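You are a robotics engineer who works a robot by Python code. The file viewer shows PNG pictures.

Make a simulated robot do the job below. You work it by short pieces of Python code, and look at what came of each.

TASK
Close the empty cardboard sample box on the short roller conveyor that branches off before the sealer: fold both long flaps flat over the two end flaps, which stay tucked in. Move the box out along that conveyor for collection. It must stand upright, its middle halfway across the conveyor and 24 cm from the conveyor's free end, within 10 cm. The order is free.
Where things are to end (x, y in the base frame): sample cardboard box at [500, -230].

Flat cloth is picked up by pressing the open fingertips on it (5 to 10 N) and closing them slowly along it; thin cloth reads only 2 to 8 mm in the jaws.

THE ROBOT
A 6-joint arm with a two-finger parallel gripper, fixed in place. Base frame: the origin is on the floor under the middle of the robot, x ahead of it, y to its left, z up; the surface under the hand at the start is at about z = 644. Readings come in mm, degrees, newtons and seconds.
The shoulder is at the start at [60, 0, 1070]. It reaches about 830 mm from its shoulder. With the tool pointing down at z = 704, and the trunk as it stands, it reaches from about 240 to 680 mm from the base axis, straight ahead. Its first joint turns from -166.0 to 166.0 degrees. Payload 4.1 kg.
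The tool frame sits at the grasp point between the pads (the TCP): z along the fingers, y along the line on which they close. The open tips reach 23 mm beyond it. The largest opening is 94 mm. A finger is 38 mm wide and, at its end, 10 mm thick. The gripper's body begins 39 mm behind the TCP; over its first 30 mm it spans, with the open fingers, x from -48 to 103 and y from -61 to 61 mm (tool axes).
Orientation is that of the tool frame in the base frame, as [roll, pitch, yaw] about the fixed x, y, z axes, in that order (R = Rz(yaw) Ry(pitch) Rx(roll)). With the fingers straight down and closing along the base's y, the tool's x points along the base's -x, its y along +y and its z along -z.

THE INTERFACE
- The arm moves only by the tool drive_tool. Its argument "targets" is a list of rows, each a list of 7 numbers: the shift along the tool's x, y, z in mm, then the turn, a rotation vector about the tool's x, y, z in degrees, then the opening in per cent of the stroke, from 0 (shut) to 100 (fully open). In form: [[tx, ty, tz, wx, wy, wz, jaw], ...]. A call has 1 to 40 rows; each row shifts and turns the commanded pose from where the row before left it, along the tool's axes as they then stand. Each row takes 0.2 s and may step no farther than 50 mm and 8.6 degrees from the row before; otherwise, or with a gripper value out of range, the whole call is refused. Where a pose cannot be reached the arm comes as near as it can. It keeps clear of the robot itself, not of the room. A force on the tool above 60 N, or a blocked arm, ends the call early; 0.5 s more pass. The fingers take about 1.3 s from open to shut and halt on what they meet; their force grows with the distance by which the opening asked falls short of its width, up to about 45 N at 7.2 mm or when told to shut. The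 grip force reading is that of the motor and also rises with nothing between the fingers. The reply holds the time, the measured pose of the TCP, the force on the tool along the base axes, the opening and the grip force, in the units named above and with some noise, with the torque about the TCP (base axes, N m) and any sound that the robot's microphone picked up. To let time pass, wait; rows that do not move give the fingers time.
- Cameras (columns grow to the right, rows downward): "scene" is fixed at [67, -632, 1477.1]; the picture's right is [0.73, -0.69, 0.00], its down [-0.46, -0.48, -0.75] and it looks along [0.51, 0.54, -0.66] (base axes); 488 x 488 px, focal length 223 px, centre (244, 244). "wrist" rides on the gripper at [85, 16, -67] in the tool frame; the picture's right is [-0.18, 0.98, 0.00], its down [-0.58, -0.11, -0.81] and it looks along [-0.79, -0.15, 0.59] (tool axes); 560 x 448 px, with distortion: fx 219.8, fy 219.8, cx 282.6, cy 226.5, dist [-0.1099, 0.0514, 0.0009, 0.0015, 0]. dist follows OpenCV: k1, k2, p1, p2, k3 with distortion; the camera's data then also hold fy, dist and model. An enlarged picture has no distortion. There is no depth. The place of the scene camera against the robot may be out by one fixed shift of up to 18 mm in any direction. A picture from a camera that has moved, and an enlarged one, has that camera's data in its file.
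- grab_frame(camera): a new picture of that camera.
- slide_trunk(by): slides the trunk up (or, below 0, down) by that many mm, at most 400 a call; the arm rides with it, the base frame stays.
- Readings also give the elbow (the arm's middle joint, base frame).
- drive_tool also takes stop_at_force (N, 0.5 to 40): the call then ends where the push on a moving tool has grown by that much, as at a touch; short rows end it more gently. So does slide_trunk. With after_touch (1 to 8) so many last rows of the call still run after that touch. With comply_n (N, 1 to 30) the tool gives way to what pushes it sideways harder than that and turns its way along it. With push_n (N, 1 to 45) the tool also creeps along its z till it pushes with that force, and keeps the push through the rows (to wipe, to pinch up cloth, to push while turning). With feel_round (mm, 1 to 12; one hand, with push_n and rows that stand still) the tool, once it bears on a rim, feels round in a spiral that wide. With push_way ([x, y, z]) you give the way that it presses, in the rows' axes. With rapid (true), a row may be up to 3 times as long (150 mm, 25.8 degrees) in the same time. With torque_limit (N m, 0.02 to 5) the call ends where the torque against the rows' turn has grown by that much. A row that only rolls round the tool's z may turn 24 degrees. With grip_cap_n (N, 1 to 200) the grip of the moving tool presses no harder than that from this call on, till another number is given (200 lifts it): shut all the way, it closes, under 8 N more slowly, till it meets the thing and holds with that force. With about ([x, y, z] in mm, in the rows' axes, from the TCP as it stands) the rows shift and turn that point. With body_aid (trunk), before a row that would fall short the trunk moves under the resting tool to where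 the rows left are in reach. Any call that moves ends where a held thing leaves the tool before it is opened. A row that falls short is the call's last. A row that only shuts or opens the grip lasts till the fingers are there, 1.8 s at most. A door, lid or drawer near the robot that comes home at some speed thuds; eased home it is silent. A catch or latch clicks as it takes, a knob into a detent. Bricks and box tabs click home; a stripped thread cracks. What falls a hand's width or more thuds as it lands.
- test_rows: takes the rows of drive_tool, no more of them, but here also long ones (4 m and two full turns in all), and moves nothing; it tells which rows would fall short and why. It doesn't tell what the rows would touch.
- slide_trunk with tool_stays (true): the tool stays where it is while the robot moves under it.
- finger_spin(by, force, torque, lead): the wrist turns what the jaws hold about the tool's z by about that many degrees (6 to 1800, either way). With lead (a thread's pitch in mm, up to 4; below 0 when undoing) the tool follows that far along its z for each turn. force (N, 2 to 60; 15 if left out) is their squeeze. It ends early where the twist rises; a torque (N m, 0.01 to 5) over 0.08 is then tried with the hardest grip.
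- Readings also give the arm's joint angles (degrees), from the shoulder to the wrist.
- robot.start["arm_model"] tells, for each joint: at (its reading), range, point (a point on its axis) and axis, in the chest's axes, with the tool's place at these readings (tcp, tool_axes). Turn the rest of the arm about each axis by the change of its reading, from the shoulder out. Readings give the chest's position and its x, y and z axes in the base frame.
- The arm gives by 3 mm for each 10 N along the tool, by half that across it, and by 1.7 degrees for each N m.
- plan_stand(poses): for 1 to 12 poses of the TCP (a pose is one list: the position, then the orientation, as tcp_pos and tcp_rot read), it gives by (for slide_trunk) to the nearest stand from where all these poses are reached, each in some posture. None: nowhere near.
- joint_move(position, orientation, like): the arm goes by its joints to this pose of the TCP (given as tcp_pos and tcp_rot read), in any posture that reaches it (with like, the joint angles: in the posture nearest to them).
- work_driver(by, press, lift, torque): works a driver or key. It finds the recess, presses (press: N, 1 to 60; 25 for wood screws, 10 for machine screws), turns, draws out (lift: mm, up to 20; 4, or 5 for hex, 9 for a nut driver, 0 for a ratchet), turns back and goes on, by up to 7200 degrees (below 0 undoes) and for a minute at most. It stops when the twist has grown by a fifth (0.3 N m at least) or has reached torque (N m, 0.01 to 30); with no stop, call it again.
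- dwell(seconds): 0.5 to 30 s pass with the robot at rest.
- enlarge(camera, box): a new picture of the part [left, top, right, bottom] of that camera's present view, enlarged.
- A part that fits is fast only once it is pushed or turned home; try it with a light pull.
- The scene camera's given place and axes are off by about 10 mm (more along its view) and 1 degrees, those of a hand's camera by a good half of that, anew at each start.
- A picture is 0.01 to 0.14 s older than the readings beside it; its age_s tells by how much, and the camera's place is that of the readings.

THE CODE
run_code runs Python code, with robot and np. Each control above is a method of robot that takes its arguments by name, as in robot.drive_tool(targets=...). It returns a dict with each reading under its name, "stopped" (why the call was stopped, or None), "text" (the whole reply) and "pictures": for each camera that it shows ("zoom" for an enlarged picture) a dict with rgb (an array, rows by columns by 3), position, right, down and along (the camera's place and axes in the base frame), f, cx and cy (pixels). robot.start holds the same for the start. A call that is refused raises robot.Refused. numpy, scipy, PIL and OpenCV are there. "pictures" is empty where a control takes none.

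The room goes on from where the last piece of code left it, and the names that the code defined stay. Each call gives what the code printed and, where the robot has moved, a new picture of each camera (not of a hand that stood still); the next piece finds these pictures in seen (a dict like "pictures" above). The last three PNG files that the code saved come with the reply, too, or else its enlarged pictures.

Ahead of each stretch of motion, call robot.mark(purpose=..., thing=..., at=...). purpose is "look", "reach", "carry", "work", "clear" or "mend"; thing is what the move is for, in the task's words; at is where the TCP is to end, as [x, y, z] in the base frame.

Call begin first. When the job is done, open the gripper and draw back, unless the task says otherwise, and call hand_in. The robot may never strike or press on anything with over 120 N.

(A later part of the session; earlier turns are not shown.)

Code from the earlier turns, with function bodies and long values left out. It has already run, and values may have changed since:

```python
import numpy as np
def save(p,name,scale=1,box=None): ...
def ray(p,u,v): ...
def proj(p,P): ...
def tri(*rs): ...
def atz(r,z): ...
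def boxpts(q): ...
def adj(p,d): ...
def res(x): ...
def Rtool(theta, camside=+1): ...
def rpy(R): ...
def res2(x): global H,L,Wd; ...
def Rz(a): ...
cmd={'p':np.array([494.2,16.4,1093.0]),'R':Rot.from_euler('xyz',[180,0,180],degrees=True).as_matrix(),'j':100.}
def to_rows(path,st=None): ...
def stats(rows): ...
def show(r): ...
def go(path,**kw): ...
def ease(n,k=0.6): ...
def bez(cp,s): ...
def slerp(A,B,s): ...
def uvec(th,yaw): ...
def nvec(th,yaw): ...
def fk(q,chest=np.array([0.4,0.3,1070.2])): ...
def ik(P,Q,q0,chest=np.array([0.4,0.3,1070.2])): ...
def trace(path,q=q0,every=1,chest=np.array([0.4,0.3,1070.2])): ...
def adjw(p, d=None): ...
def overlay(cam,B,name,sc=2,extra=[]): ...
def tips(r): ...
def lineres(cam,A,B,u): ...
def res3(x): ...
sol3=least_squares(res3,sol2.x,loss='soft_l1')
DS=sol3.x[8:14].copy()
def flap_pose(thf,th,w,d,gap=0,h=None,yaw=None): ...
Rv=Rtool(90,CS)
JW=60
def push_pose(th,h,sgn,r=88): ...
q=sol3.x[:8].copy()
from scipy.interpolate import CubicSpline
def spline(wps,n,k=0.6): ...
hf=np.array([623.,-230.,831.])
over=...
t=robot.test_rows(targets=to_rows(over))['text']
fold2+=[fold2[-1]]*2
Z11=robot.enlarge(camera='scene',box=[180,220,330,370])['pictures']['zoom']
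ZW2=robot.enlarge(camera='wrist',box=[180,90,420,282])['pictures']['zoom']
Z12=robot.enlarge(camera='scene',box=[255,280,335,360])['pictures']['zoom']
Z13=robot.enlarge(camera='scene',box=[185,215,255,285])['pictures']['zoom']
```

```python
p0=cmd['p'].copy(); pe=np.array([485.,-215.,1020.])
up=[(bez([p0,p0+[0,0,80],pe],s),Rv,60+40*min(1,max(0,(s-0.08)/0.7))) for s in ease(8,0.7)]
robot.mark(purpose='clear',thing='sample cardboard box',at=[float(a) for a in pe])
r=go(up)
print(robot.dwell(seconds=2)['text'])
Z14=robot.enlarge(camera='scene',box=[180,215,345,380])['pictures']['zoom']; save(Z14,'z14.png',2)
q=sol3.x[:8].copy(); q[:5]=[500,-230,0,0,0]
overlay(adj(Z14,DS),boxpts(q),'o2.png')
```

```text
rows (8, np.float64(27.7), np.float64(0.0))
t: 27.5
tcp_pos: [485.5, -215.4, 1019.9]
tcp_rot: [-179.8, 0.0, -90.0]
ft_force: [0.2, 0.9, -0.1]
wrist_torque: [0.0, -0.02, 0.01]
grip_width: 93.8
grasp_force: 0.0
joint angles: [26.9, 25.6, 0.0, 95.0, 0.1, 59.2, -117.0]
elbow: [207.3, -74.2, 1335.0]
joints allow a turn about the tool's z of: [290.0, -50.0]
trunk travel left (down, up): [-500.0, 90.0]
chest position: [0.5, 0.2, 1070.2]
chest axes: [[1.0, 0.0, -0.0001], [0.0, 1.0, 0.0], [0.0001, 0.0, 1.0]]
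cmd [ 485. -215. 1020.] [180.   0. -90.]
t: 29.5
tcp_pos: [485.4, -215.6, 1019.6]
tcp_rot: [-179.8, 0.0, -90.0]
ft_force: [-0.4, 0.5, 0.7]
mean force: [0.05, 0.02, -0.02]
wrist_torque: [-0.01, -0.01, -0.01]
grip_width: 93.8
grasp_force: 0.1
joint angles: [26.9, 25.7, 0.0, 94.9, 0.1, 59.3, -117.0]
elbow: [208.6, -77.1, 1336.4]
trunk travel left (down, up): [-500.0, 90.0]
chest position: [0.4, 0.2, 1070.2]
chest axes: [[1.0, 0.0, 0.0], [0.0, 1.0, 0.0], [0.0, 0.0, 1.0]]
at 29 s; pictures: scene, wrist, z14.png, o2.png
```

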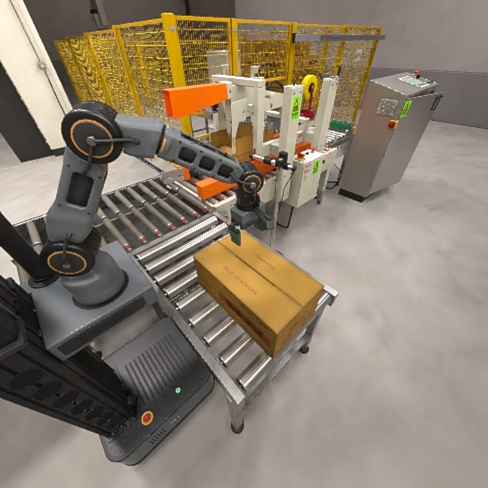

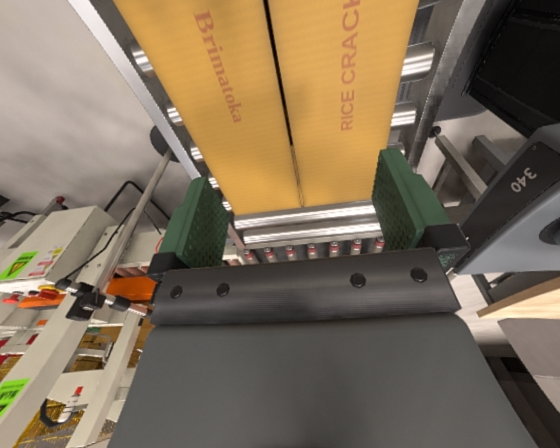

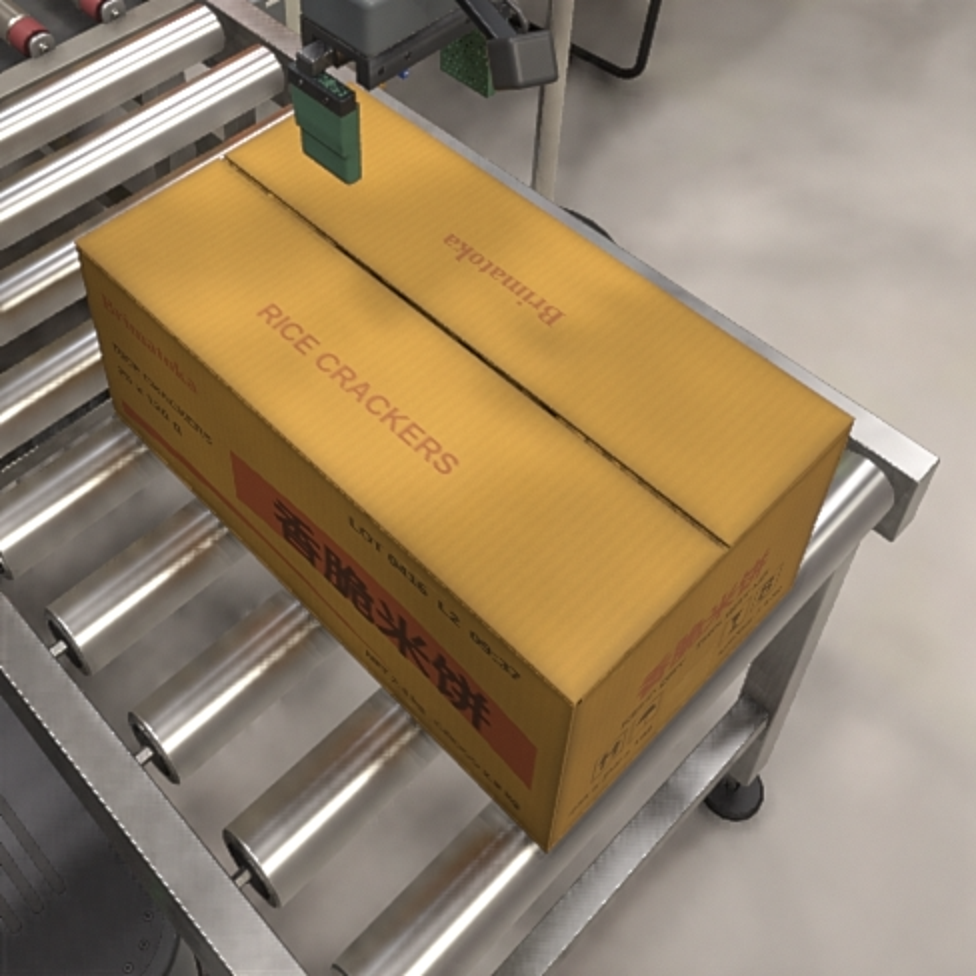

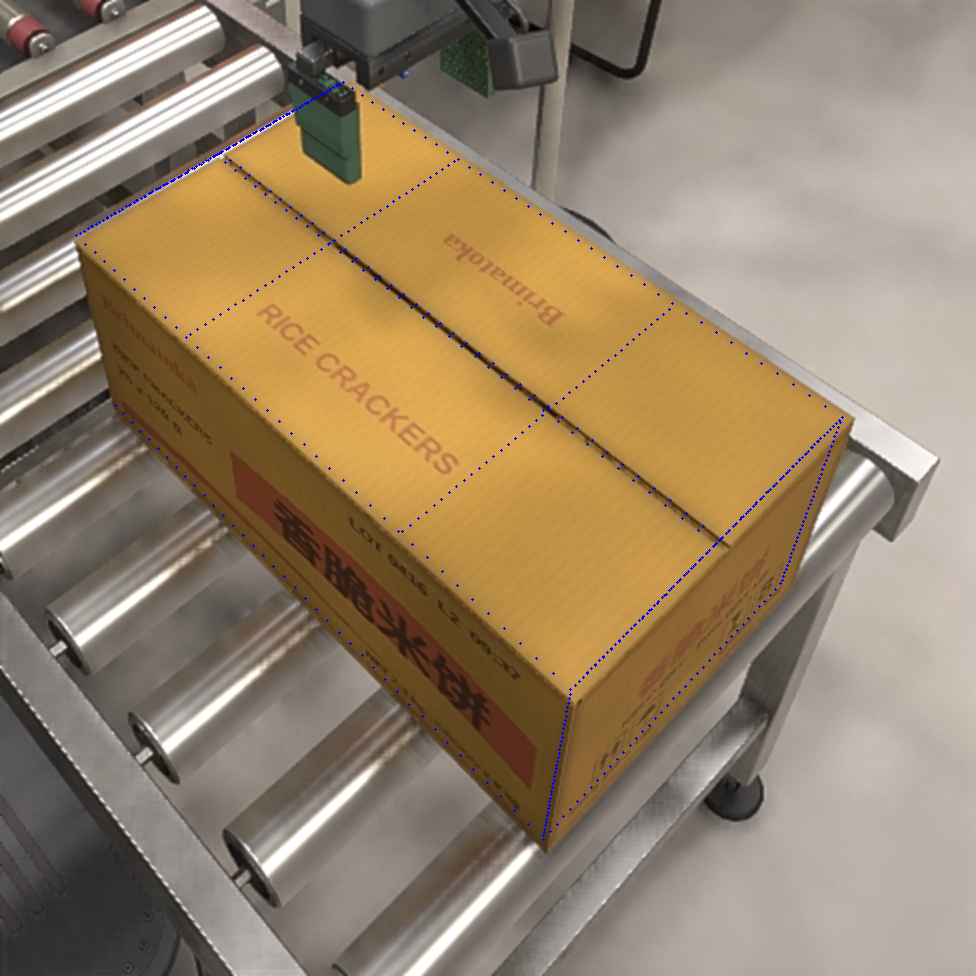

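Request:
hand_in()

```text
Handed in.
```

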